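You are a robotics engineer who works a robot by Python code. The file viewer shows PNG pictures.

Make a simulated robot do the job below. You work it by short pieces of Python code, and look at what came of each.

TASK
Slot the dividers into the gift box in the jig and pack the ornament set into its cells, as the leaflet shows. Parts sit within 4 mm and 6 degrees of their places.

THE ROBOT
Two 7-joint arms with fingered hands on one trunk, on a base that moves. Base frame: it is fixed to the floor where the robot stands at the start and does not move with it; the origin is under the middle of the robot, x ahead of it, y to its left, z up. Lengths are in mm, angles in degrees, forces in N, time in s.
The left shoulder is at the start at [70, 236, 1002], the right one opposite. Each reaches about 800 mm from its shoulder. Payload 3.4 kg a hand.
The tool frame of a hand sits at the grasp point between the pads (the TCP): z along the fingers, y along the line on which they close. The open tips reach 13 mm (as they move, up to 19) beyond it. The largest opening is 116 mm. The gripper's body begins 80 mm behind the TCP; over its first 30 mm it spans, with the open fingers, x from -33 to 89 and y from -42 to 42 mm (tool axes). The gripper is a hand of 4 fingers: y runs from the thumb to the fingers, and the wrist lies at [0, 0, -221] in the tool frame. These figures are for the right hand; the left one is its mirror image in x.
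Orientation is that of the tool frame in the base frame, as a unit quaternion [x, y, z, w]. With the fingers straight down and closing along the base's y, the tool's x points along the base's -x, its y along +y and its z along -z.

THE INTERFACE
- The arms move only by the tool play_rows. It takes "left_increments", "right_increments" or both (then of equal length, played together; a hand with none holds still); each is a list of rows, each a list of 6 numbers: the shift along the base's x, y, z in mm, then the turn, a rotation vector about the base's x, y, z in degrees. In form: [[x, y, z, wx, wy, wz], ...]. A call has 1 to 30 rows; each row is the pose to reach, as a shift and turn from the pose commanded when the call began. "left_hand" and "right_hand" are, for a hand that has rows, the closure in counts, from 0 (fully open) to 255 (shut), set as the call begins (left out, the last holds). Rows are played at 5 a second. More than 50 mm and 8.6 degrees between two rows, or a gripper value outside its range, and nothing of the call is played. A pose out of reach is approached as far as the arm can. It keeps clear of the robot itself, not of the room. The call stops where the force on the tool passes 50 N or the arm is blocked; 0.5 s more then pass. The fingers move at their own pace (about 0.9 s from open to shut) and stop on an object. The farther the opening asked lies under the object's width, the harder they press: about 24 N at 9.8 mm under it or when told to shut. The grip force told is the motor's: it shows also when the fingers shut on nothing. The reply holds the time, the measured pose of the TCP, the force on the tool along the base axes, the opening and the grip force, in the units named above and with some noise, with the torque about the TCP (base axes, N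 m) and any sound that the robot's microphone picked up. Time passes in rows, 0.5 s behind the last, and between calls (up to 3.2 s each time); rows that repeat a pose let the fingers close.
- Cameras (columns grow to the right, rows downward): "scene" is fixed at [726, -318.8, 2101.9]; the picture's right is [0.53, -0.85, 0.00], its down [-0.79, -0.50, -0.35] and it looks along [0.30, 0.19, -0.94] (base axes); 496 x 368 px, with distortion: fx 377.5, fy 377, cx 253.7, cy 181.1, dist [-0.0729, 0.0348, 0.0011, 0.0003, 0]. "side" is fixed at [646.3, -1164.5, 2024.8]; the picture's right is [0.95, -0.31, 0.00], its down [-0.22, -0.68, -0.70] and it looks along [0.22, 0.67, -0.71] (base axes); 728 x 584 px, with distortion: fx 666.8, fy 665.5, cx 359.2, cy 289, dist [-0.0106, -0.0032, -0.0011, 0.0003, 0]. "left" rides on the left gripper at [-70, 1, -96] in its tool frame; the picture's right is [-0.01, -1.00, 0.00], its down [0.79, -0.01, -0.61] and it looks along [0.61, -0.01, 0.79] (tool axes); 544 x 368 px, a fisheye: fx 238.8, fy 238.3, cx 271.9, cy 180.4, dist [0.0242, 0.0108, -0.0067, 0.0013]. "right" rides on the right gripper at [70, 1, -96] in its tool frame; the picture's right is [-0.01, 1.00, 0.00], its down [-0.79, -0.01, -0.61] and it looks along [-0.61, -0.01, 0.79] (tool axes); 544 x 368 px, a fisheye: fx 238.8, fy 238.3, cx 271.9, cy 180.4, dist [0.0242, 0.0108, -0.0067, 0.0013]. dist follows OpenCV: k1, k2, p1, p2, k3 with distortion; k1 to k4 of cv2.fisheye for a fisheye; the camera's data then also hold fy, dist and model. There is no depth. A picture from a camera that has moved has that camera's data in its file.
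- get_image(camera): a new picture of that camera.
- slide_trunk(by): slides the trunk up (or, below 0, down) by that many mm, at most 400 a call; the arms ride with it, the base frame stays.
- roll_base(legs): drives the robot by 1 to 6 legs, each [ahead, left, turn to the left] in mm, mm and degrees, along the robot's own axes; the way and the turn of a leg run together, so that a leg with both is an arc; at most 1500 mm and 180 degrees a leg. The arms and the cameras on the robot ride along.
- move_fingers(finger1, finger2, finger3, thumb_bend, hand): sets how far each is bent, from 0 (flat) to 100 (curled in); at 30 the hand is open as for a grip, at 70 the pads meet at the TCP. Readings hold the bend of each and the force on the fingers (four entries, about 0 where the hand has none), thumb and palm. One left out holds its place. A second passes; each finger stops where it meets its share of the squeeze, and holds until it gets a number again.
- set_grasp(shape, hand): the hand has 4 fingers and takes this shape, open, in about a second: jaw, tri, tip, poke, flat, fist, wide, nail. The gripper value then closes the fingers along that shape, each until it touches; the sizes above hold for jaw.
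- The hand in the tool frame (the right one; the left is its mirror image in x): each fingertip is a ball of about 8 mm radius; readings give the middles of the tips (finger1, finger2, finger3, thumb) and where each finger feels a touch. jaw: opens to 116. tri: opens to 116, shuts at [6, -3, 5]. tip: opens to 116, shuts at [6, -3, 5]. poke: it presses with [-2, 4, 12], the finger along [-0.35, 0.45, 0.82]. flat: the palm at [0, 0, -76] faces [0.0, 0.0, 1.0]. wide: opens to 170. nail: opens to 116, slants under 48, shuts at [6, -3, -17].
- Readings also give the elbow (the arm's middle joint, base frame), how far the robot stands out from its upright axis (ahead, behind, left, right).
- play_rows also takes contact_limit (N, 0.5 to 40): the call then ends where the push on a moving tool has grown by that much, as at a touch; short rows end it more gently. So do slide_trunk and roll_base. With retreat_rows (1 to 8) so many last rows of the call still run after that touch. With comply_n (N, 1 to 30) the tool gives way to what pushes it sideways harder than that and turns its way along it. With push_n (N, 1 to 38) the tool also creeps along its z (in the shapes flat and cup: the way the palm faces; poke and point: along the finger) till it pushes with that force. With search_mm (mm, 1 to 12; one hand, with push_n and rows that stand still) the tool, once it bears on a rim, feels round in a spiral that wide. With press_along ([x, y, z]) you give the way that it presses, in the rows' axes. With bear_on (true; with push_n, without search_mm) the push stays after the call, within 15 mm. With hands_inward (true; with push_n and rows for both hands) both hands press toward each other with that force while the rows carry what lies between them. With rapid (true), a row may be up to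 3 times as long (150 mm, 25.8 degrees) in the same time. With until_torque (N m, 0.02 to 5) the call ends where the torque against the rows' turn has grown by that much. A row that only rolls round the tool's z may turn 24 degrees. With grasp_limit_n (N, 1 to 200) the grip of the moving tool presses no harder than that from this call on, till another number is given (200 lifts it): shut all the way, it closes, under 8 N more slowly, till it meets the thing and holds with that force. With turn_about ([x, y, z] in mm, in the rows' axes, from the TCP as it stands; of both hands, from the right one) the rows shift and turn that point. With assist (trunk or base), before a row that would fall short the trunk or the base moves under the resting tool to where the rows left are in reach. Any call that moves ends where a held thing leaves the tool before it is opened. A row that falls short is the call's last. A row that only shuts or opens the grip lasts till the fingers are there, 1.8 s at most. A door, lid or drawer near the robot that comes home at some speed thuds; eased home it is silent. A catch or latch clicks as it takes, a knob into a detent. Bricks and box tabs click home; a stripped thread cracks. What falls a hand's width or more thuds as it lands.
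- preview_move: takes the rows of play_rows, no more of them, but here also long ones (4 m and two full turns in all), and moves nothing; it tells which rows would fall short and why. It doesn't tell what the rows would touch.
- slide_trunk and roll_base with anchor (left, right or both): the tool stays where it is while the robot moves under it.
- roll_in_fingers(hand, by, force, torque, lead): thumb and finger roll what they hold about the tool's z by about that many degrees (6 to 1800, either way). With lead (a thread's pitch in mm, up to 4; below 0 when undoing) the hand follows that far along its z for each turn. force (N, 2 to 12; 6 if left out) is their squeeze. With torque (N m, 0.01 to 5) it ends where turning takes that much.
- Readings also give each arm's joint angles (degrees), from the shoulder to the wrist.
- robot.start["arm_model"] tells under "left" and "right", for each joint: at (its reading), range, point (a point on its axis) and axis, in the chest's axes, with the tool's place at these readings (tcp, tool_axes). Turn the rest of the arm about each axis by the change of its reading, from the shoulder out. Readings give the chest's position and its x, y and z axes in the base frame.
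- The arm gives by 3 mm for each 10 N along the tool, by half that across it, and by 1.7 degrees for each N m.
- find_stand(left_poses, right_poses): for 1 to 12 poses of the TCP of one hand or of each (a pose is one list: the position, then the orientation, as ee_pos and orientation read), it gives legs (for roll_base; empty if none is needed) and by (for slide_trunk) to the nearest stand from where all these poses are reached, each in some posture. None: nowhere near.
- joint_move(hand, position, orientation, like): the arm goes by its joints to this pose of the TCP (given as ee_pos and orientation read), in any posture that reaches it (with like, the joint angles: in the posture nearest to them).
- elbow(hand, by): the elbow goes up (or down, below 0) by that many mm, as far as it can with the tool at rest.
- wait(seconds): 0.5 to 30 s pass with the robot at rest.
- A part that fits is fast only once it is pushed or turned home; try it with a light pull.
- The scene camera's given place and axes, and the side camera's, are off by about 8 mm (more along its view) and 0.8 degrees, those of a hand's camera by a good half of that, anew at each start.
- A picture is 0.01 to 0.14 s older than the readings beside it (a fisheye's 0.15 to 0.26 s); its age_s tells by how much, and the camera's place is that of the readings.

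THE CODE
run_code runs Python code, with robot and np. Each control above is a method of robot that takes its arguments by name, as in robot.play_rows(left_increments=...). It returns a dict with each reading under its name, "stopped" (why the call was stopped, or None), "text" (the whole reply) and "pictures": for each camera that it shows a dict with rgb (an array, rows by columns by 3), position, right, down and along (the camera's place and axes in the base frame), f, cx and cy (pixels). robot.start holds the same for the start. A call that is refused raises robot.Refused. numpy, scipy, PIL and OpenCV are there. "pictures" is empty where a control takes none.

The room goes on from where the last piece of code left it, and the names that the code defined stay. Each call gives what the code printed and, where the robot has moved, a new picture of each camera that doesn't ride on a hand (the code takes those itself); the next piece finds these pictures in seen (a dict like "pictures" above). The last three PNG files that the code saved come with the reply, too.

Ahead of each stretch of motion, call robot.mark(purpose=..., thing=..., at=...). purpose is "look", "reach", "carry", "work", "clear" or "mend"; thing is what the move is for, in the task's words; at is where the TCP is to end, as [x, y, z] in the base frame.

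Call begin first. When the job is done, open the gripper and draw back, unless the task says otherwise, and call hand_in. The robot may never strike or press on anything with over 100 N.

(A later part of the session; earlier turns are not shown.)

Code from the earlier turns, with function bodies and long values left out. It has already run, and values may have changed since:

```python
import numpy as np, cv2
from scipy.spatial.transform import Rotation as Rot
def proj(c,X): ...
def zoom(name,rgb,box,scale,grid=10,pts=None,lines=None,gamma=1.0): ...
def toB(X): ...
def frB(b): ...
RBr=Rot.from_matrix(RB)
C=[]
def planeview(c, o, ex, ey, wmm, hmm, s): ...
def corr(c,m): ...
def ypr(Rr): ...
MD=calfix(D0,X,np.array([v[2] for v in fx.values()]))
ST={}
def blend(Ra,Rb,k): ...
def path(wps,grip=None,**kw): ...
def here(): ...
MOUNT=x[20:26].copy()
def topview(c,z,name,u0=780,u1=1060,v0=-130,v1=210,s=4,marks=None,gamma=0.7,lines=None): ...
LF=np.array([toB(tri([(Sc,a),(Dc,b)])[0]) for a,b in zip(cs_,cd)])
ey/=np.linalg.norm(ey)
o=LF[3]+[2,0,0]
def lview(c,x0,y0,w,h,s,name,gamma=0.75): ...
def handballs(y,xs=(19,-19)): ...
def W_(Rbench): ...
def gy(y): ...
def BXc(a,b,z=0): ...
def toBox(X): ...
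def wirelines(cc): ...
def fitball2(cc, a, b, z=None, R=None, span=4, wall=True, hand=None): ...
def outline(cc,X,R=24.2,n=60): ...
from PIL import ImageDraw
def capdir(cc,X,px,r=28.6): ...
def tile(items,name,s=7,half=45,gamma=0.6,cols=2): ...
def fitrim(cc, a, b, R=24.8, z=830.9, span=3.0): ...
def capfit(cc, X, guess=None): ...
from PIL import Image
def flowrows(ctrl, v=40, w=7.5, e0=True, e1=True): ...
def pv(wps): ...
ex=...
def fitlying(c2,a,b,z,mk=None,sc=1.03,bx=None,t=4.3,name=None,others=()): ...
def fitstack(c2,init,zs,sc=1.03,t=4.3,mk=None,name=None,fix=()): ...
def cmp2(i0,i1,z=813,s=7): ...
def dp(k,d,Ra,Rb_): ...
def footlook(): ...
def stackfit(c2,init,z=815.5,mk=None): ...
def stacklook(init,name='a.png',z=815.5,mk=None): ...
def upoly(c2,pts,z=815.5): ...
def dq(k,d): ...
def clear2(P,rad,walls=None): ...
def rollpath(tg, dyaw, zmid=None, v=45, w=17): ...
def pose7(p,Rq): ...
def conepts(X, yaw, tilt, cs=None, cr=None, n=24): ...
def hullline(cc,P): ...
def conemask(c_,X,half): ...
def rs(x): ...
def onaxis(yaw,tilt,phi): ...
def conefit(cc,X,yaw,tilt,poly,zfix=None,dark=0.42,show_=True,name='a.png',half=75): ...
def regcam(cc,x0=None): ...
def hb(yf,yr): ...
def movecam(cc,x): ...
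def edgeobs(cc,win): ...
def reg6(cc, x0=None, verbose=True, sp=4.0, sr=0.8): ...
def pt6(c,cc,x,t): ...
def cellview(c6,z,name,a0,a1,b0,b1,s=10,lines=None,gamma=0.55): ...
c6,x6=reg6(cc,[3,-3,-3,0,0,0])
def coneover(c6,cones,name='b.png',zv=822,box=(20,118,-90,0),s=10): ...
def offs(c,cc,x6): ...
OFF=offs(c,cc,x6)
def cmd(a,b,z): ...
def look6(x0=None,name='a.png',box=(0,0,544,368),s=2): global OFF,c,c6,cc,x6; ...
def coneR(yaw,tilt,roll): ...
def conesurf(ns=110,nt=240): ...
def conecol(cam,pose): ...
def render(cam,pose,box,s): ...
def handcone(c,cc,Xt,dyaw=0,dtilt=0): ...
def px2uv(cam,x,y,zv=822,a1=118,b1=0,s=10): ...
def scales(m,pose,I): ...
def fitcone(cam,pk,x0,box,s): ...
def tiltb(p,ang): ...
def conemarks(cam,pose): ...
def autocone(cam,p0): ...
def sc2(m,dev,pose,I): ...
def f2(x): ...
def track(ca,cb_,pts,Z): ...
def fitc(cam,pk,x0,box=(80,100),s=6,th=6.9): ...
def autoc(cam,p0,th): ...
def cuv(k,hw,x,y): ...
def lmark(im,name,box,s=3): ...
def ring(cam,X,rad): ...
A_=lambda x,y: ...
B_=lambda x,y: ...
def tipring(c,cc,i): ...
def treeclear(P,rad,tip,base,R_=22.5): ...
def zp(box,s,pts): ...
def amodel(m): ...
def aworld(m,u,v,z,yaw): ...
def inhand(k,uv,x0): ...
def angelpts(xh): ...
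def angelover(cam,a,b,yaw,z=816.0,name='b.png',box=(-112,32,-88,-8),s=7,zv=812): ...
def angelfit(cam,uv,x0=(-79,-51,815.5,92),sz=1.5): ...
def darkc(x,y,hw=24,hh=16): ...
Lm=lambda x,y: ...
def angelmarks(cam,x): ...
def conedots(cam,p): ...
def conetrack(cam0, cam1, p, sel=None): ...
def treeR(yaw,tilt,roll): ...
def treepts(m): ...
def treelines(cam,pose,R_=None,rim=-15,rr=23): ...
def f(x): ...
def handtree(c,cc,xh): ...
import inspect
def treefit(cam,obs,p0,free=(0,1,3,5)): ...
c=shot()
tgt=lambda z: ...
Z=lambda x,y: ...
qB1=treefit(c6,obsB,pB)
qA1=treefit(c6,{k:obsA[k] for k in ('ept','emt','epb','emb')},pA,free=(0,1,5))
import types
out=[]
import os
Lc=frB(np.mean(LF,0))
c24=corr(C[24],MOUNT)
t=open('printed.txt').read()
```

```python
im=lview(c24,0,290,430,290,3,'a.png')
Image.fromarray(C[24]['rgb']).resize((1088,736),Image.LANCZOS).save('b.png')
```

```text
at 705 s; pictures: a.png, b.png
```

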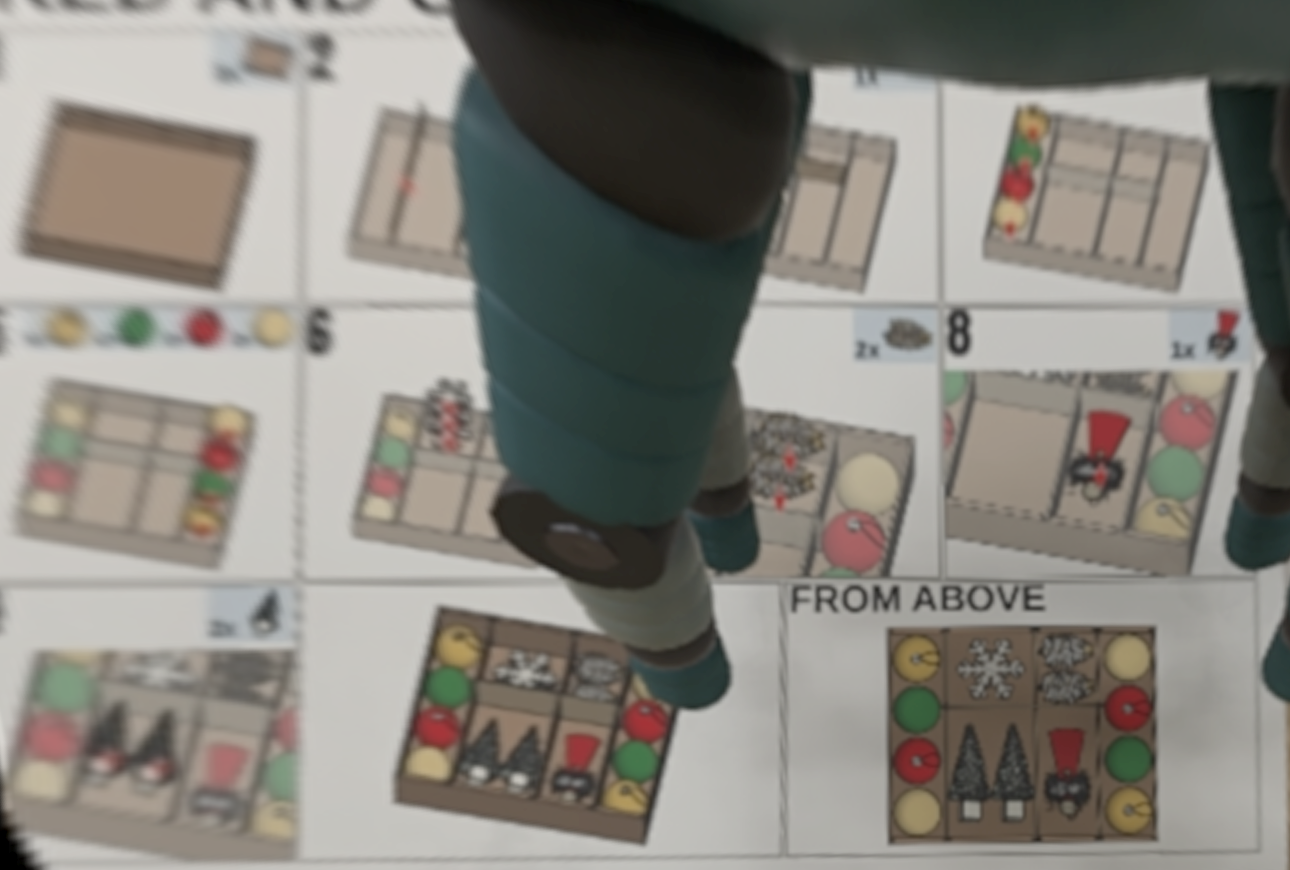

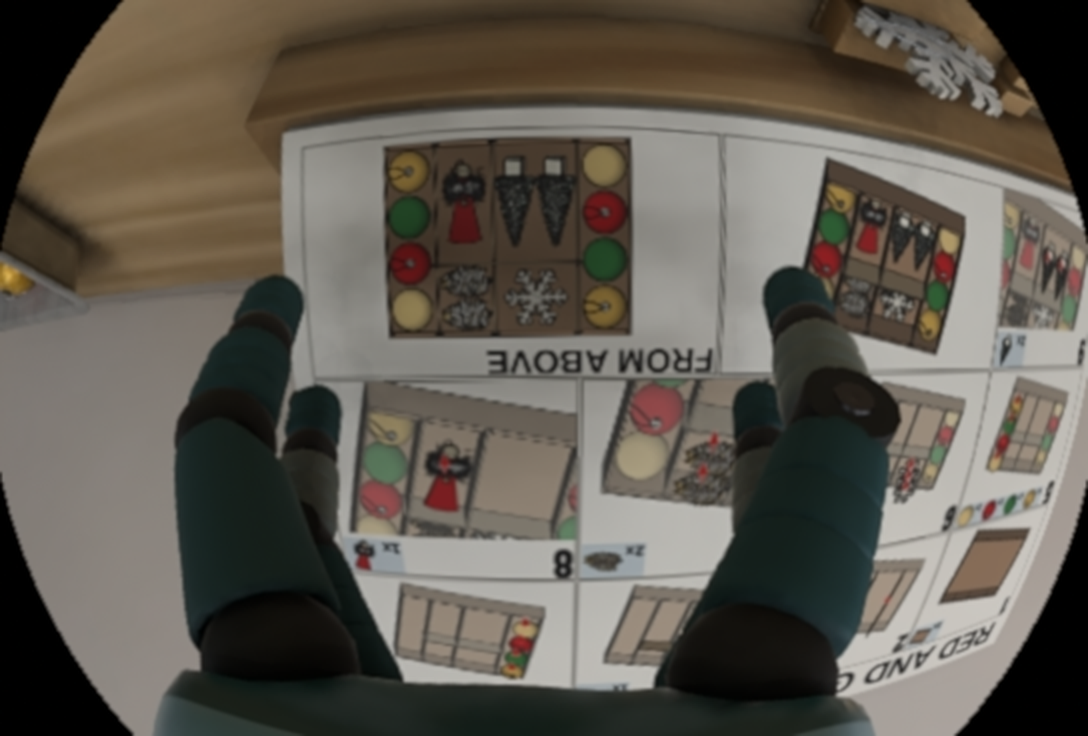

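```python
im=lview(c24,290,87,102,84,12,'a.png',gamma=0.6)
```

```text
at 705 s; pictures: a.png
```

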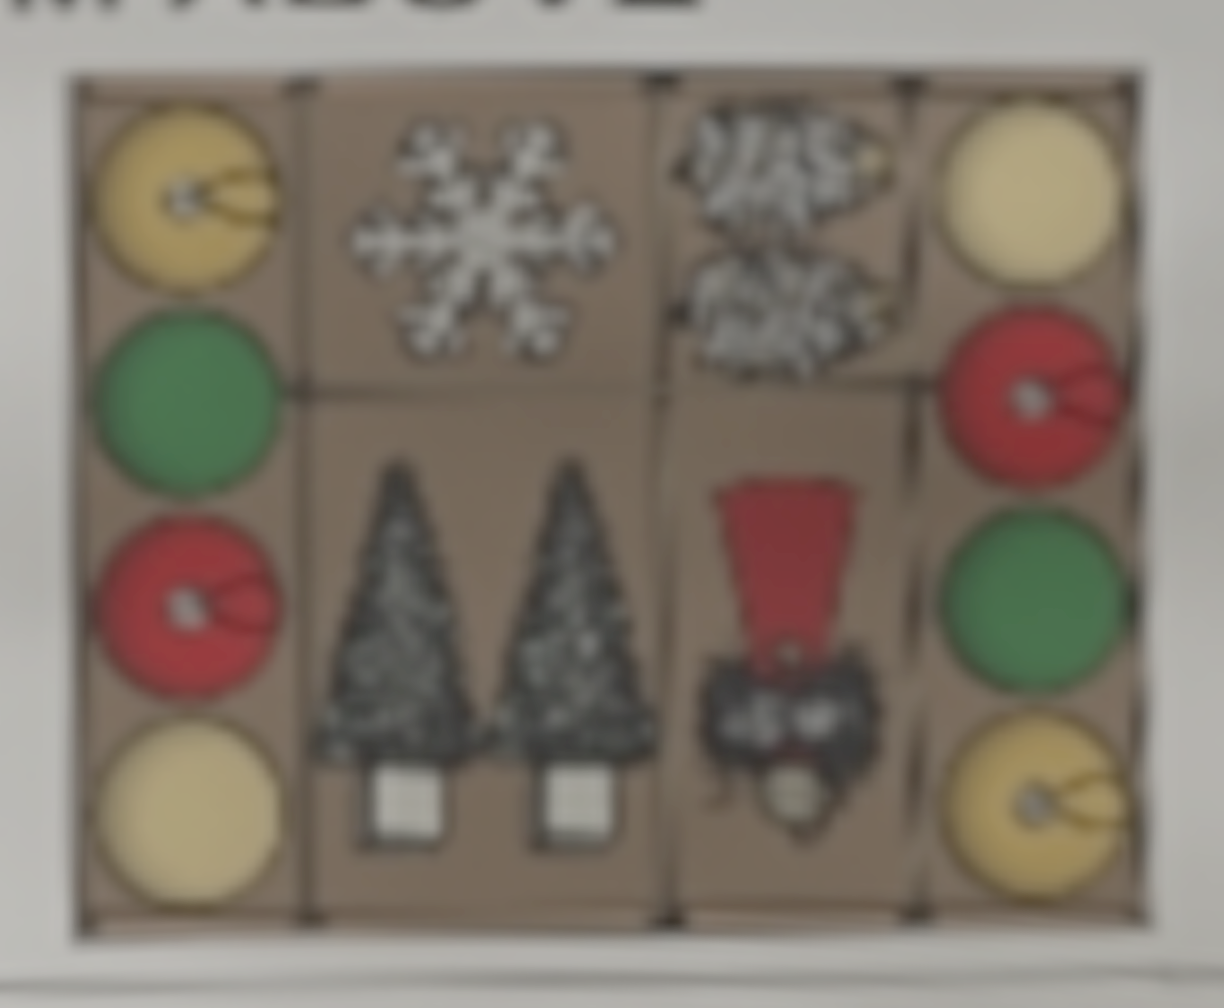

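```python
items=[]
for i in (213,220,221,222,223):
    cc_=corr(C[i],MOUNT); c6_,x6_=reg6(cc_,[2.5,-0.5,-1.4,-0.3,0.4,0.1],verbose=False); print(i,x6_.round(1), toBox(toB(c6_['position'])).round())
    try:
        X,e=fitrim(c6_,-81,-112,z=828.3); px=capfit(c6_,X); n=capdir(c6_,X,px,28.3); print('   cap at',toBox(X+n*28.3).round(1))
        if i>=222: items.append((c6_,X,[outline(c6_,X,25),outline(c6_,BXc(-81.5,-112.4,828.3),25),px+np.array([[-2,0],[2,0]]),px+np.array([[0,-2],[0,2]])]))
    except Exception as ex_: print('  no',ex_)
    if i>=222: items.append((c6_,BXc(-81.5,112.4,828.3),[outline(c6_,BXc(-81.5,112.4,828.3),25),outline(c6_,BXc(-27.2,112.4,828.3),25)]))
tile(items,'a.png',s=6,half=45)
```

```text
213 [ 1.7 -0.4 -0.2 -0.2  0.3  0.2] [-111.   37.  970.]
   rim: in box [ -83.5 -110. ] R 24.8 inliers 26 of 30
   cap tilt toward u -4.7, toward v -3.4
   cap at [ -85.8 -111.6  856.5]
220 [ 2.1 -1.4 -1.8 -0.3  0.2  0.1] [-129.   13. 1015.]
   rim: in box [ -83.8 -110.6] R 24.9 inliers 43 of 52
   cap tilt toward u -4.9, toward v 1.3
   cap at [ -86.3 -110.   856.5]
221 [ 3.  -0.3  0.2 -0.5  0.6  0.1] [-109.    7.  990.]
   rim: in box [ -83.7 -110.3] R 25.0 inliers 48 of 53
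   cap tilt toward u -4.5, toward v 0.3
   cap at [ -85.9 -110.2  856.5]
222 [ 2.8 -0.3 -1.6 -0.4  0.5  0.1] [-110.    7.  979.]
   rim: in box [ -83.7 -110.3] R 24.9 inliers 48 of 53
   cap tilt toward u -4.4, toward v -0.7
   cap at [ -85.9 -110.6  856.5]
223 [ 3.3  1.8 -1.5 -0.4  0.6  0. ] [-110.   10.  980.]
   rim: in box [ -83.1 -109.6] R 25.0 inliers 48 of 53
   cap tilt toward u -3.3, toward v 1.3
   cap at [ -84.7 -108.9  856.5]
at 705 s; pictures: a.png
```

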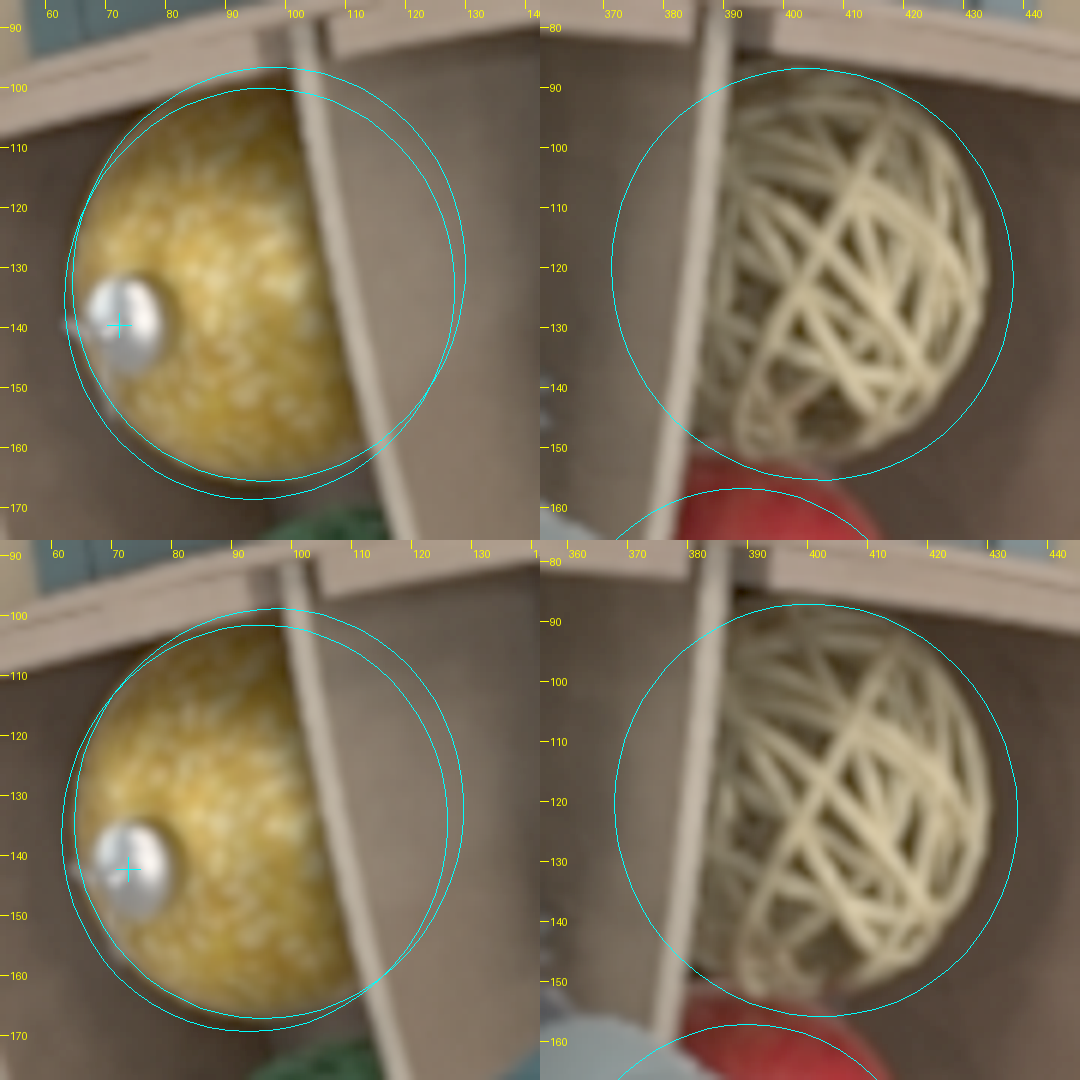

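```python
def Rlean(th):
    t=np.radians(th); return Rot.from_matrix(np.c_[[0,1,0],[np.cos(t),0,-np.sin(t)],[-np.sin(t),0,-np.cos(t)]])
for y in (54,56,58,60):
    for th in (2,4,6):
        R_=Rlean(th); H=handballs(y); tcp=np.array([-99.5,31.5,838])-R_.apply([0,-y,5]); P=R_.apply(H[:,:3])+tcp
        P2=P+[3.5,0,0]
        print(y,th,'far tip',(tcp+R_.apply([0,y,5])).round(1),clear2(P,H[:,3]),clear2(P2,H[:,3])[7])
print(ypr(W_(Rlean(4))), ypr(ST['cR']))
```

```text
54 2 far tip [  8.4  31.5 834.2] [80.9, -0.6, 81.3, 143.6, 20.3, 16.6, 83.1, 7.3] 4.1
54 4 far tip [  8.2  31.5 830.5] [79.0, 0.1, 80.6, 143.1, 20.0, 16.3, 82.3, 4.9] 1.8
54 6 far tip [  7.9  31.5 826.7] [77.4, 0.5, 80.0, 142.8, 19.7, 16.0, 81.6, 2.4] -0.6
56 2 far tip [ 12.4  31.5 834.1] [78.4, 0.1, 81.3, 143.6, 20.3, 16.6, 83.1, 4.4] 1.2
56 4 far tip [ 12.2  31.5 830.2] [76.5, 0.5, 80.6, 143.1, 20.0, 16.3, 82.3, 2.2] -1.0
56 6 far tip [ 11.9  31.5 826.3] [74.8, 0.5, 80.0, 142.8, 19.7, 16.0, 81.6, -0.1] -3.4
58 2 far tip [ 16.4  31.5 834. ] [75.9, 0.5, 81.4, 143.6, 20.3, 16.6, 83.1, 1.5] -1.7
58 4 far tip [ 16.2  31.5 829.9] [73.9, 0.5, 80.6, 143.2, 20.0, 16.3, 82.3, -0.7] -3.7
58 6 far tip [ 15.9  31.5 825.9] [72.3, 0.5, 80.0, 142.8, 19.6, 16.0, 81.6, -2.9] -5.9
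60 2 far tip [ 20.4  31.5 833.8] [73.5, 0.5, 81.4, 143.6, 20.3, 16.6, 83.1, -1.5] -4.9
60 4 far tip [ 20.2  31.5 829.6] [71.4, 0.5, 80.6, 143.2, 20.0, 16.3, 82.3, -3.4] -6.8
60 6 far tip [ 19.8  31.5 825.5] [69.7, 0.5, 80.0, 142.8, 19.6, 16.0, 81.6, -5.5] -8.6
[-90.0, -4.0, -0.0] [-0.62, -11.48, 4.23]
at 705 s; pictures: none, as the robot has not moved
```

```python
RL=Rlean(3.5); yN=53; oN=np.array([0,-yN,5.0])
tn=lambda a,b,z: cmd(a,b,z)-RL.apply(oN)
p0=here(); R0=ST['cR']; R1=W_(RL); hv=tn(-98.5,31.5,872)
robot.mark(purpose='mend',thing='tree',at=[float(v) for v in frB(tn(-95.7,31,841))])
ctrl=[(p0+[0,0,28],R0),((p0+hv)/2+[0,0,28],blend(R0,R1,0.5)),(hv+[0,0,14],blend(R0,R1,0.97)),(hv,R1)]
wps=flowrows(ctrl,v=22,w=7.8); print(np.round([toBox(w[0]) for w in wps])); pv(wps)
# lowest finger point over the walls along the way, with the opening growing
for k,(p_,Rw) in enumerate(wps):
    yy=min(yN,26+ (k+1)*13); H=handballs(yy); P=(RBr.inv()*Rw).apply(H[:,:3])+toBox(p_)+OFF; print(round(float((P[:,2]-H[:,3]).min()),1),end=' ')
```

```text
[[-60.  11. 881.]
 [-59.  12. 894.]
 [-58.  14. 900.]
 [-57.  15. 902.]
 [-56.  17. 902.]
 [-55.  19. 902.]
 [-54.  20. 901.]
 [-52.  22. 900.]
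 [-51.  24. 898.]
 [-50.  26. 896.]
 [-49.  27. 893.]
 [-48.  29. 888.]
 [-47.  30. 882.]
 [-47.  30. 876.]]
14 every row is in reach
859.4 872.5 879.6 882.6 883.6 882.7 881.6 880.1 878.4 876.4 873.7 869.3 863.2 857.6
at 705 s; pictures: scene, side
```

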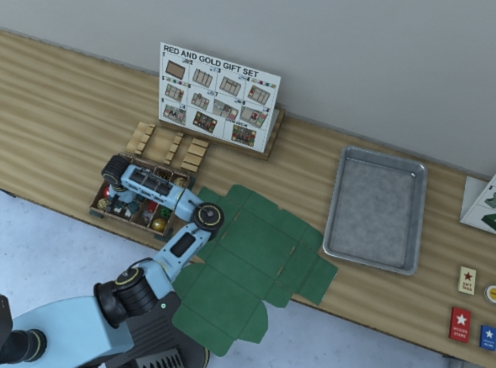

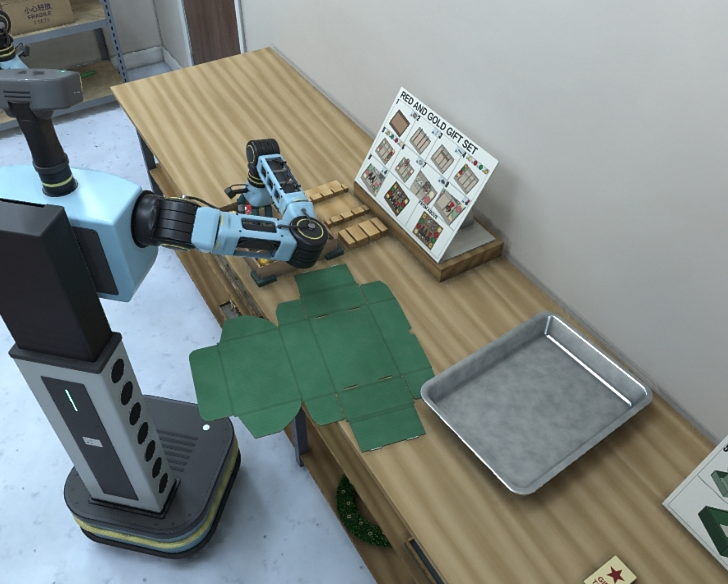

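```python
r=path(wps[:2],quiet=True)
r=path(wps[2:],grip=gy(yN))
```

```text
t 708.6 stop None | est [869.5  70.6 875.6] [-89.92, -3.38, -0.15] meas [869.6  70.6 875.4] F [-0.4 -0.6 -0.5] M [-0.03, -0.0, -0.01] gap 91.2 grip 0.0 ff [0.0, 0.0, 0.1, 0.0, 0.1, 0.0]
   tips [[18.5, 52.9, 5.2], [-19.0, 51.7, 5.5], [-18.5, -53.0, 4.9], [18.4, -52.9, 5.1]] q [45.2, 53.7, -44.0, 111.0, 72.3, -105.1, 91.2] chest 1138.8 base [387.2 -71.9] 46.0
at 709 s; pictures: scene, side
```

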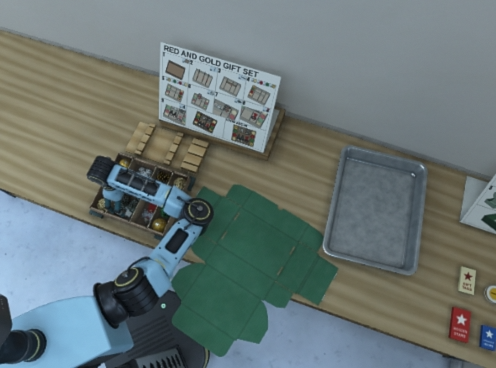

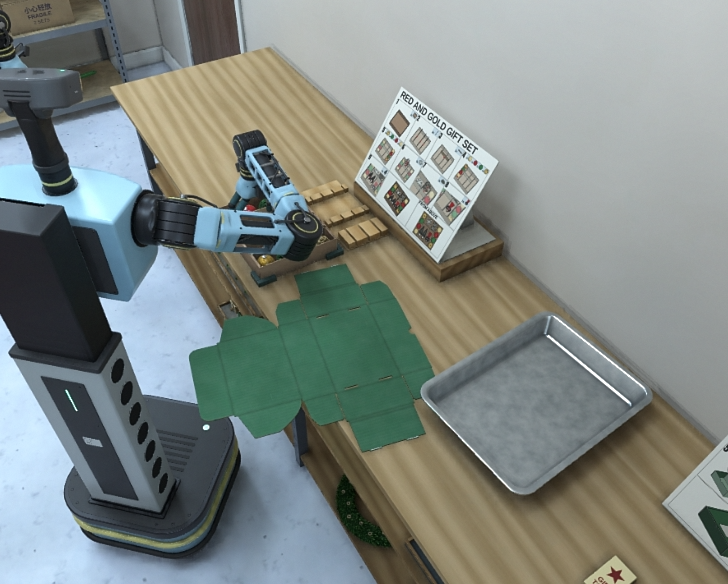

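```python
look6(np.array([0,0,-1.,0,0,0]))
L=[outline(c6,BXc(a,112.4,828.3),25) for a in (-81.5,-27.2,27.2,81.5)]+treelines(c6,qB1)+treelines(c6,qA1)
zoom('b.png',c['rgb'],(130,0,544,260),3,grid=50,gamma=0.6,lines=L)
```

```text
shot 224
   reg6 [1.25, 1.52, -0.13, -0.27, 0.24, 0.39] {'a-108': (59, -0.1), 'a28': (16, 0.6), 'a108': (29, -0.3), 'b-81': (14, -0.2), 'b-14': (25, 0.5), 'b81': (59, -0.1)} rms 0.22
tcp [-45.7  31.1 875.9] OFF [1.4 1.  0. ]
tips [[6.6, 50.0, 867.2], [5.7, 12.5, 867.2], [-98.8, 12.2, 874.4], [-99.0, 49.1, 874.0]]
at 709 s; pictures: a.png, b.png
```

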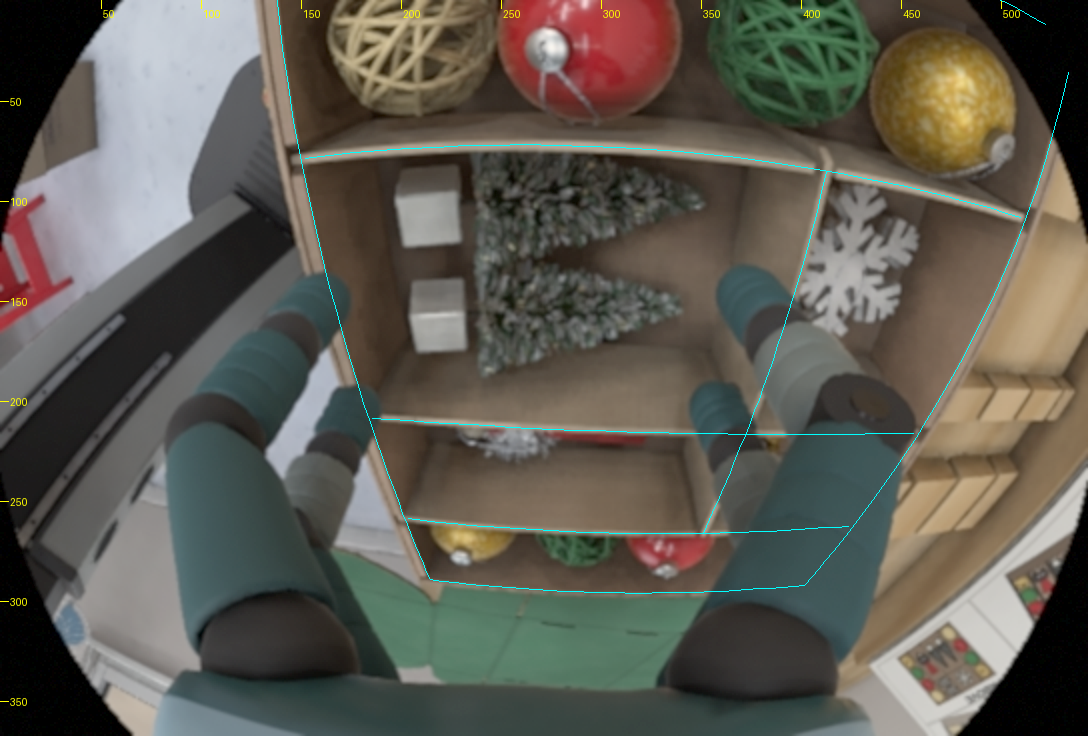

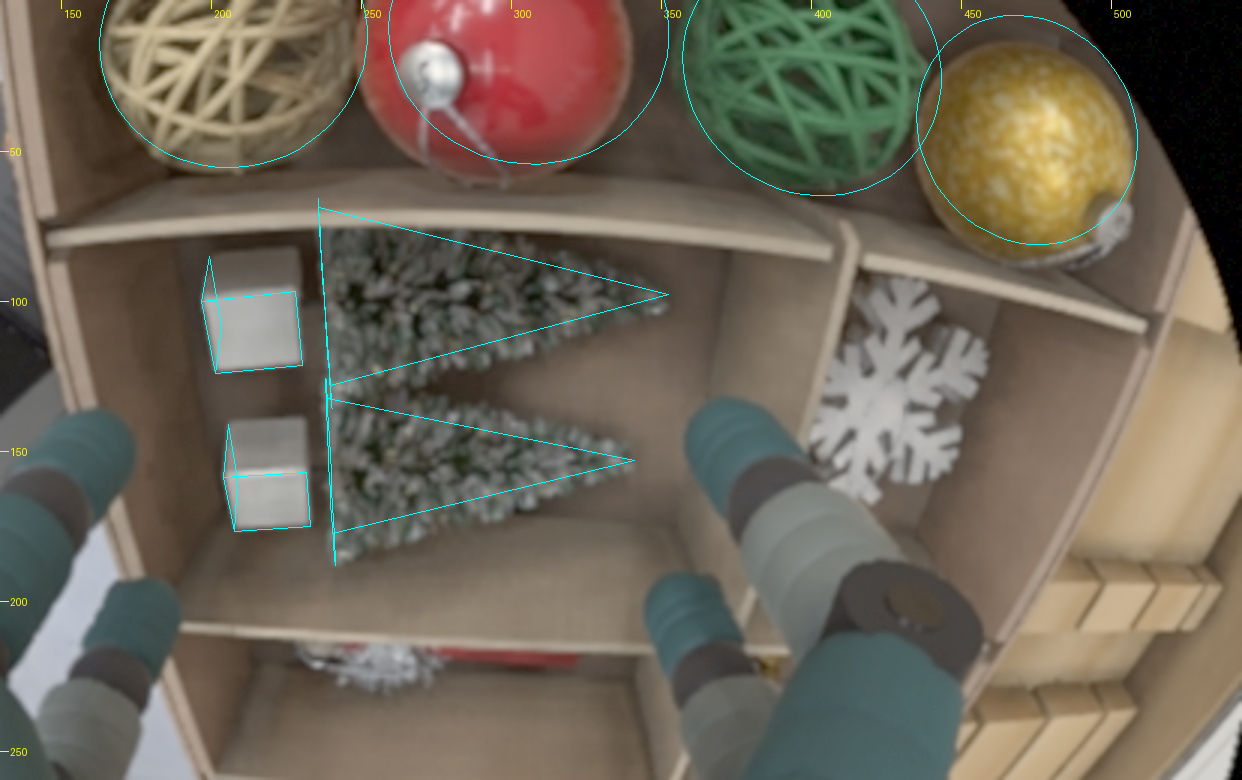

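```python
items=[]
for a,b,g in ((-33,109,(273.5,24.5)),(81,107,(499.5,74))):
    X,e=fitrim(c6,a,b,z=828.3); px=np.array(g); n=capdir(c6,X,px,28.3); print('   cap at',toBox(X+n*28.3).round(1))
    items.append((c6,X+[0,-12,0],[outline(c6,X,25),px+np.array([[-2,0],[2,0]]),px+np.array([[0,-2],[0,2]]),proj(c6,frB([X+[0,0,25],X+[0,0,28.3]]))]))
for a,b in ((-81.5,111),(26,112)):
    x_,e=fitball2(c6,a,b,z=827.6); X=BXc(x_[0],x_[1],827.6); items.append((c6,X+[0,-12,0],[outline(c6,X,24.3)]))
tile(items,'a.png',s=5.5,half=50)
```

```text
rim: in box [-33.4 108.2] R 24.9 inliers 69 of 71
   cap tilt toward u -19.9, toward v -8.0
   cap at [-43.  104.3 854.6]
   rim: in box [ 82. 107.] R 24.9 inliers 104 of 115
   cap tilt toward u 8.3, toward v -14.5
   cap at [ 86.1  99.9 855.4]
   ball [835.1 150.7 827.6] R 24.7 inliers 25 of 39
   in box [-81.7 109.8] inliers 23 of 39 wanted -81.5 111
   ball [941.1 152.3 827.6] R 23.8 inliers 53 of 59
   in box [ 24.7 112.4] inliers 49 of 59 wanted 26 112
at 709 s; pictures: a.png
```

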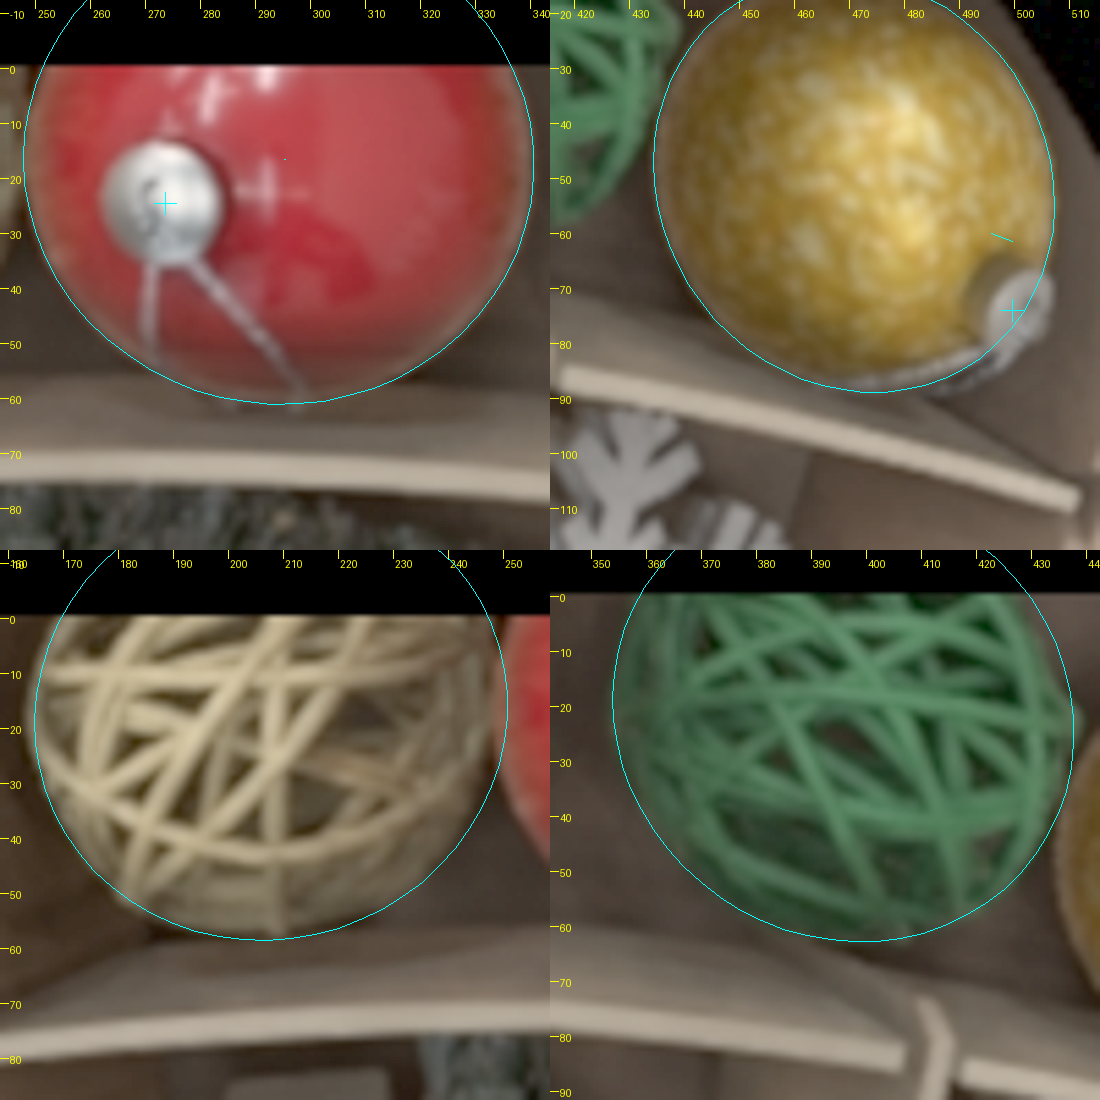

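```python
import json
fs=sorted([(int(f.split('_')[0]),f) for f in os.listdir('pics') if f.endswith('side.json')])
import io,contextlib
def quiet(f,*a,**k):
    with contextlib.redirect_stdout(io.StringIO()): return f(*a,**k)
tl_=[]
for i in range(60,len(C)):
    ci=C[i]
    try:
        cc_=corr(ci,MOUNT); pb_=toBox(toB(cc_['position']))
        if abs(pb_[0])>260 or abs(pb_[1])>260: continue
        row=[]
        for X in (BXc(-28,111,850),BXc(80,111,850)):
            uv=proj(cc_,frB([X]))[0]
            if 30<uv[0]<514 and 10<uv[1]<330:
                u0,v0=np.round(uv).astype(int); pa=cc_['rgb'][max(v0-6,0):v0+7,u0-6:u0+7].astype(float)
                row.append(round(float((pa[...,0]>pa[...,2]*1.5+10).mean()),1))
            else: row.append(0)
        if max(row)>0.4: tl_.append((i,row,pb_.round().tolist()))
    except Exception as e: pass
print(tl_)
```

```text
[(60, [1.0, 0.7], [85.0, 155.0, 958.0]), (61, [1.0, 0.2], [90.0, 152.0, 956.0]), (62, [1.0, 0.1], [86.0, 186.0, 955.0]), (63, [0.9, 0.9], [86.0, 184.0, 953.0]), (64, [0.9, 0.7], [84.0, 185.0, 952.0]), (65, [1.0, 0.9], [-25.0, 182.0, 959.0]), (66, [0.2, 0.9], [-21.0, 187.0, 952.0]), (67, [0.8, 0.9], [-18.0, 186.0, 952.0]), (68, [0.4, 0.7], [-19.0, 160.0, 993.0]), (123, [1.0, 1.0], [84.0, 108.0, 968.0]), (124, [1.0, 1.0], [78.0, 107.0, 953.0]), (127, [1.0, 1.0], [85.0, 109.0, 969.0]), (128, [1.0, 1.0], [80.0, 110.0, 959.0]), (129, [1.0, 1.0], [83.0, 109.0, 959.0]), (131, [1.0, 1.0], [23.0, 108.0, 924.0]), (132, [1.0, 1.0], [27.0, 109.0, 920.0]), (133, [1.0, 1.0], [36.0, 111.0, 919.0]), (134, [1.0, 1.0], [34.0, 109.0, 916.0]), (135, [1.0, 1.0], [13.0, 109.0, 918.0]), (136, [1.0, 1.0], [16.0, 109.0, 917.0]), (137, [1.0, 1.0], [8.0, 109.0, 916.0]), (139, [1.0, 1.0], [3.0, 107.0, 921.0]), (140, [1.0, 1.0], [9.0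, 107.0, 916.0]), (141, [1.0, 1.0], [12.0, 108.0, 917.0]), (143, [1.0, 1.0], [65.0, 110.0, 973.0]), (144, [1.0, 1.0], [63.0, 108.0, 966.0]), (145, [1.0, 1.0], [62.0, 110.0, 965.0]), (150, [1.0, 1.0], [3.0, 119.0, 923.0]), (151, [1.0, 1.0], [8.0, 109.0, 922.0]), (152, [1.0, 1.0], [9.0, 112.0, 921.0]), (162, [0.0, 0.7], [68.0, -129.0, 1008.0]), (163, [0.0, 0.7], [45.0, -126.0, 967.0]), (164, [0.0, 0.7], [45.0, -126.0, 967.0]), (165, [1.0, 1.0], [50.0, -68.0, 984.0]), (166, [0.8, 0.8], [-22.0, -123.0, 969.0]), (167, [0.7, 0.0], [-5.0, -118.0, 921.0]), (168, [1.0, 1.0], [9.0, -82.0, 988.0]), (172, [0.0, 0.9], [47.0, -133.0, 986.0]), (173, [0.9, 0.8], [67.0, -127.0, 961.0]), (174, [0.0, 1.0], [40.0, -83.0, 988.0]), (175, [0.9, 0.9], [1.0, -117.0, 968.0]), (176, [0.8, 0.8], [1.0, -120.0, 927.0]), (177, [0.8, 0.5], [-1.0, -119.0, 925.0]), (178, [0.8, 0.5], [-2.0, -120.0, 925.0]), (179, [0.7, 0.5], [-3.0, -122.0, 920.0]), (180, [1.0, 0.7], [19.0, -87.0, 986.0]), (181, [0.8, 0.6], [1.0, -127.0, 959.0]), (182, [0.7, 0.6], [-0.0, -128.0, 921.0]), (183, [0.7, 0.6], [-0.0, -128.0, 921.0]), (184, [0.7, 0.6], [-0.0, -127.0, 921.0]), (185, [0.9, 0.7], [-21.0, -120.0, 951.0]), (186, [0.9, 0.3], [-20.0, -120.0, 943.0]), (187, [0.9, 0.2], [-21.0, -122.0, 940.0]), (188, [0.8, 0.2], [-20.0, -125.0, 940.0]), (189, [1.0, 0.8], [33.0, -85.0, 989.0]), (197, [1.0, 0.0], [-135.0, -52.0, 1022.0]), (198, [1.0, 0.0], [-142.0, -38.0, 976.0]), (199, [1.0, 0.0], [-129.0, -43.0, 992.0]), (203, [1.0, 0.4], [-10.0, -1.0, 965.0]), (205, [1.0, 0.9], [-11.0, -30.0, 987.0]), (210, [0.0, 1.0], [-118.0, 58.0, 1018.0]), (211, [0.0, 1.0], [-113.0, 36.0, 978.0]), (212, [0.1, 0.9], [-113.0, 37.0, 971.0]), (213, [0.1, 0.9], [-113.0, 37.0, 971.0]), (214, [0.7, 1.0], [-113.0, 36.0, 971.0]), (215, [0.7, 1.0], [-113.0, 36.0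, 971.0]), (224, [0, 1.0], [-38.0, 104.0, 970.0])]
at 709 s; pictures: none, as the robot has not moved
```

```python
items=[]; idx=(68,123,128,132,143,145,150,152,165,174,189,205)
for i in idx:
    cc_=corr(C[i],MOUNT)
    try: c6_,x6_=reg6(cc_,np.zeros(6),verbose=False)
    except Exception: c6_=cc_
    L=[]
    for X in (BXc(-25.4,112,828.3),BXc(79,113.5,828.3)):
        L+=[outline(c6_,X,25),proj(c6_,frB([X+[0,0,25],X+[0,0,30]]))]
    items.append((c6_,L))
M=Image.new('RGB',(1440,960))
for j,(c6_,L) in enumerate(items):
    for k,X in enumerate((BXc(-25.4,112,838),BXc(79,113.5,838))):
        uv=proj(c6_,frB([X]))[0]; Dd=np.linalg.norm(toB(c6_['position'])-X); h_=int(36/Dd*240); u0,v0=np.round(uv).astype(int)
        zoom('_t.png',c6_['rgb'],(u0-h_,v0-h_,u0+h_,v0+h_),120/h_,grid=0,gamma=0.6,lines=L); im=Image.open('_t.png').resize((240,240)); ImageDraw.Draw(im).text((3,3),str(idx[j]),fill=(255,255,0)); M.paste(im,((j%6)*240,(j//6)*480+k*240))
os.remove('_t.png'); M.save('a.png')
```

```text
at 709 s; pictures: a.png
```

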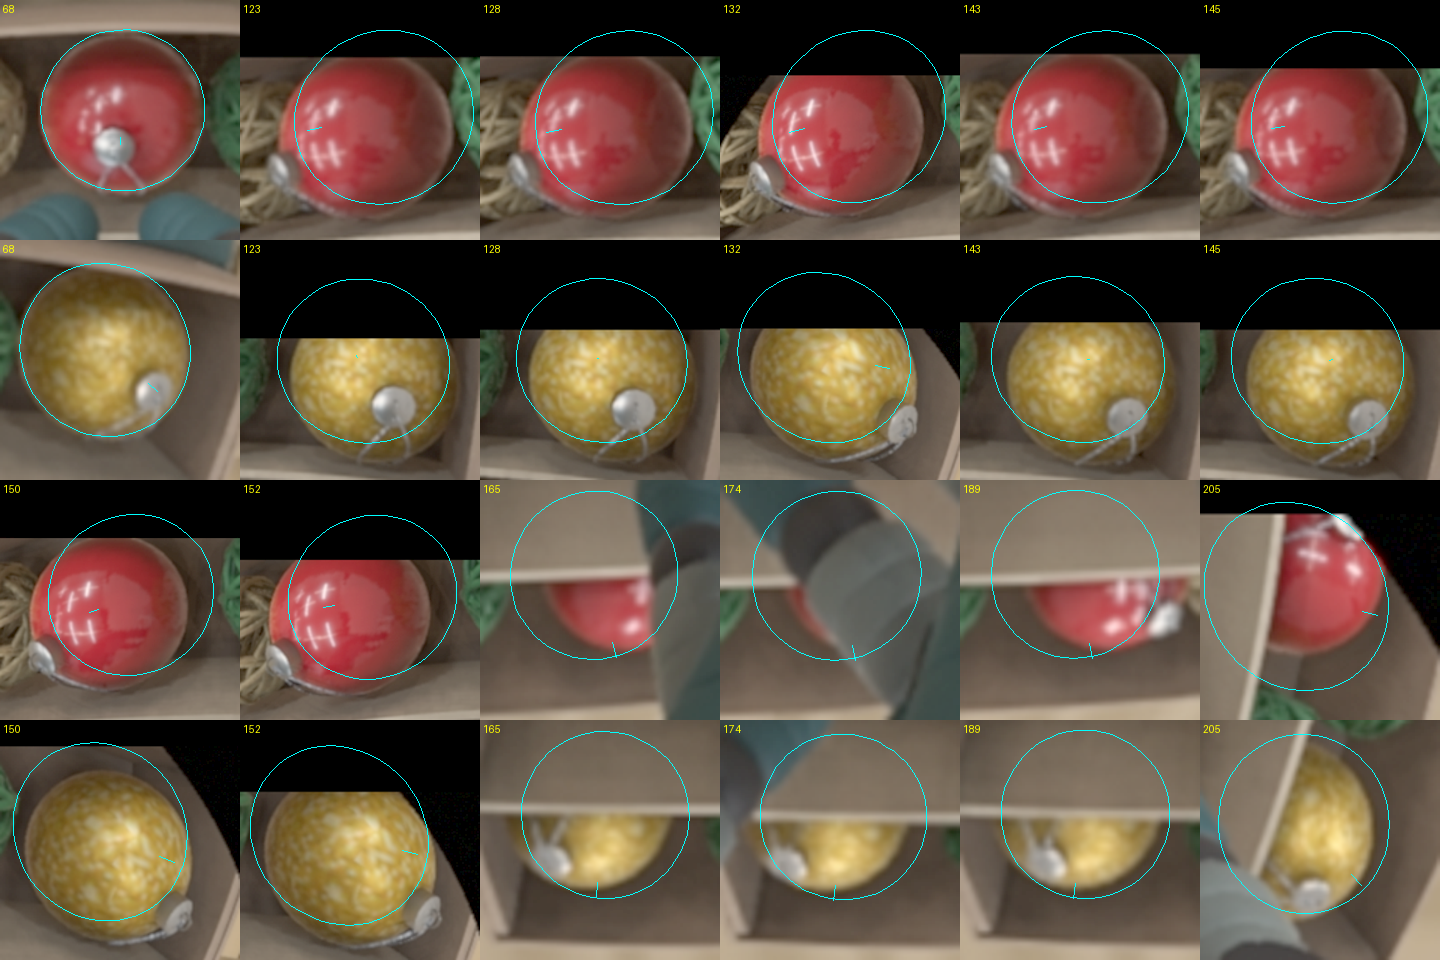

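```python
S0=corr(json.load(open('pics/'+fs[-1][1])) | {'rgb':None},MD) if False else None
sdj=json.load(open('pics/'+fs[-1][1])); sdj={k:(np.array(v) if isinstance(v,list) else v) for k,v in sdj.items()}; sdj['rgb']=None
SD=corr(sdj,MD)
BB={'Lred':(-27,112),'Lgold':(81,112),'Rred':(27,-112),'Rgold':(-81,-112)}
UVB={k:proj(SD,frB([BXc(a,b,845)]))[0] for k,(a,b) in BB.items()}; print(UVB)
ims_={n:np.array(Image.open('pics/'+f.replace('.json','.png')).convert('RGB')) for n,f in fs}
def vis(im,k):
    u0,v0=np.round(UVB[k]).astype(int); pa=im[v0-3:v0+4,u0-6:u0+7].astype(float)
    return ((pa[...,0]>1.7*pa[...,1])&(pa[...,0]>90)).mean() if 'red' in k else ((pa[...,0]>1.9*pa[...,2])&(pa[...,1]>1.5*pa[...,2])&(pa[...,0]>110)).mean()
for k in BB: print(k,[n for n,_ in fs if vis(ims_[n],k)>0.4])
print(open('now.json').read()[:300])
```

```text
{'Lred': array([249.4, 206.9]), 'Lgold': array([283.3, 195.2]), 'Rred': array([303.1, 244.7]), 'Rgold': array([266.6, 258.6])}
Lred [1061, 1072, 1109, 1112, 1123, 1163, 1174, 2110, 2124, 2137, 2150, 2160, 2225, 2252, 2263, 2276, 2336, 2347, 2358, 2369, 2391, 2402, 2413, 2424, 2435, 2446, 2457, 2468, 2494, 2505, 2516, 2527, 2538, 2549, 2562, 2655, 2669, 2683, 2694, 2705, 2718, 2806, 2817, 2836, 2890]
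Lgold [1007, 1010, 1021, 1023, 1061, 1072, 1109, 1112, 1123, 1130, 1163, 1174, 1181, 1199, 1208, 1217, 1226, 1600, 1613, 1623, 1661, 2110, 2124, 2137, 2150, 2160, 2252, 2263, 2276, 2516, 2549, 2562, 2806, 2817, 2836]
Rred [1163, 1174, 1626, 1637, 1648, 1661, 1672, 1683, 1694, 1707, 1814, 1871, 1883, 1894, 1905, 1918, 1931, 1940, 2018, 2032, 2110, 2124, 2137, 2150, 2160, 2252, 2263, 2276, 2494, 2505, 2516, 2527, 2538, 2549, 2562, 2683, 2694, 2705, 2718, 2806, 2817, 2836]
Rgold [1048, 1061, 1072, 1163, 1174, 1332, 1346, 1600, 1613, 1623, 1626, 1637, 1648, 1661, 1672, 1683, 1694, 1707, 1718, 1735, 1738, 1749, 1760, 1773, 1788, 1799, 1814, 1825, 1844, 1855, 1871, 1883, 1894, 1905, 1918, 1931, 1940, 1943, 1956, 1969, 1990, 2003, 2018, 2032, 2035, 2048, 2061, 2072, 2073, 2074, 2075, 2076, 2077, 2078, 2079, 2080, 2081, 2082, 2083, 2084, 2085, 2090, 2104, 2165, 2177, 2188, 2200, 2212, 2225, 2238, 2290, 2301, 2314, 2325, 2494, 2505, 2516, 2527, 2538, 2562, 2683, 2694, 2705, 2718, 2806, 2817, 2836, 2890]
{"scene": "pics/2890_scene", "side": "pics/2890_side"}
at 709 s; pictures: none, as the robot has not moved
```

```python
def strip_(k,ns,h=15,s=4):
    u0,v0=np.round(UVB[k]).astype(int); M=Image.new('RGB',(2*h*s*len(ns),2*h*s))
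    for j,n in enumerate(ns):
        im=Image.fromarray(ims_[n][v0-h+2:v0+h+2,u0-h:u0+h]).resize((2*h*s,2*h*s),Image.BICUBIC); ImageDraw.Draw(im).text((2,2),str(n),fill=(0,255,255)); M.paste(im,(j*2*h*s,0))
    return M
rows=[strip_('Lred',[1007,1010,1021,1023,1048,1061,1072,1109,1123,1163,2110,2836]),strip_('Lgold',[1007,1010,1021,1023,1048,1061,1072,1109,1123,1163,2110,2836]),
      strip_('Rred',[1109,1112,1163,1174,1226,1332,1346,1600,1626,1694,2110,2836]),strip_('Rgold',[1048,1061,1072,1163,1174,1332,1346,1600,1626,1694,2110,2836])]
M=Image.new('RGB',(1440,480))
for j,r_ in enumerate(rows): M.paste(r_,(0,120*j))
M.save('a.png')
print([n for n,_ in fs if 850<n<1420])
# which picture numbers the hand shots have
print([ (i,C[i].get('file')) for i in (68,123)], list(C[68].keys()))
```

```text
[855, 866, 875, 884, 887, 896, 905, 914, 923, 932, 941, 950, 959, 968, 977, 986, 995, 1007, 1010, 1021, 1023, 1030, 1039, 1048, 1061, 1072, 1079, 1088, 1097, 1109, 1112, 1123, 1130, 1139, 1150, 1163, 1174, 1181, 1190, 1199, 1208, 1217, 1226, 1237, 1246, 1257, 1266, 1277, 1286, 1295, 1304, 1318, 1321, 1332, 1346, 1350, 1361, 1370, 1379, 1388, 1399, 1408, 1417]
[(68, None), (123, None)] ['position', 'right', 'down', 'along', 'f', 'cx', 'cy', 'fy', 'dist', 'model', 'age_s', 'rgb', 'p', 'R', 'tips']
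at 709 s; pictures: a.png
```

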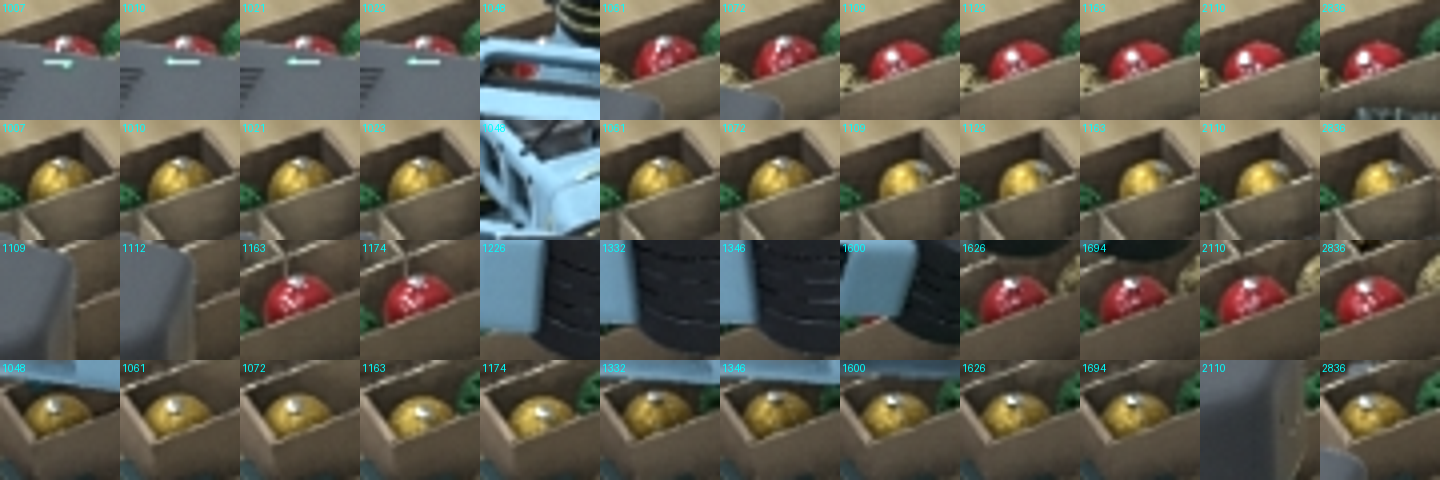

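```python
items=[]
for i in (162,163,173,189,216,224):
    cc_=corr(C[i],MOUNT)
    try: c6_,x6_=reg6(cc_,np.zeros(6),verbose=False)
    except Exception as e_: c6_=cc_
    print(i,toBox(toB(c6_['position'])).round())
    X=BXc(27.2,-112.4,828.3)
    items.append((c6_,X+[0,0,12],[outline(c6_,X,25),proj(c6_,frB([X+[0,0,25],X+[0,0,28.3]]))]+wirelines(c6_)))
tile(items,'a.png',s=4,half=55,cols=3)
```

```text
162 [  71. -130. 1005.]
163 [  48. -129.  959.]
173 [  69. -128.  959.]
189 [ 32. -89. 987.]
216 [  41. -242.  997.]
224 [-36. 106. 970.]
at 709 s; pictures: a.png
```

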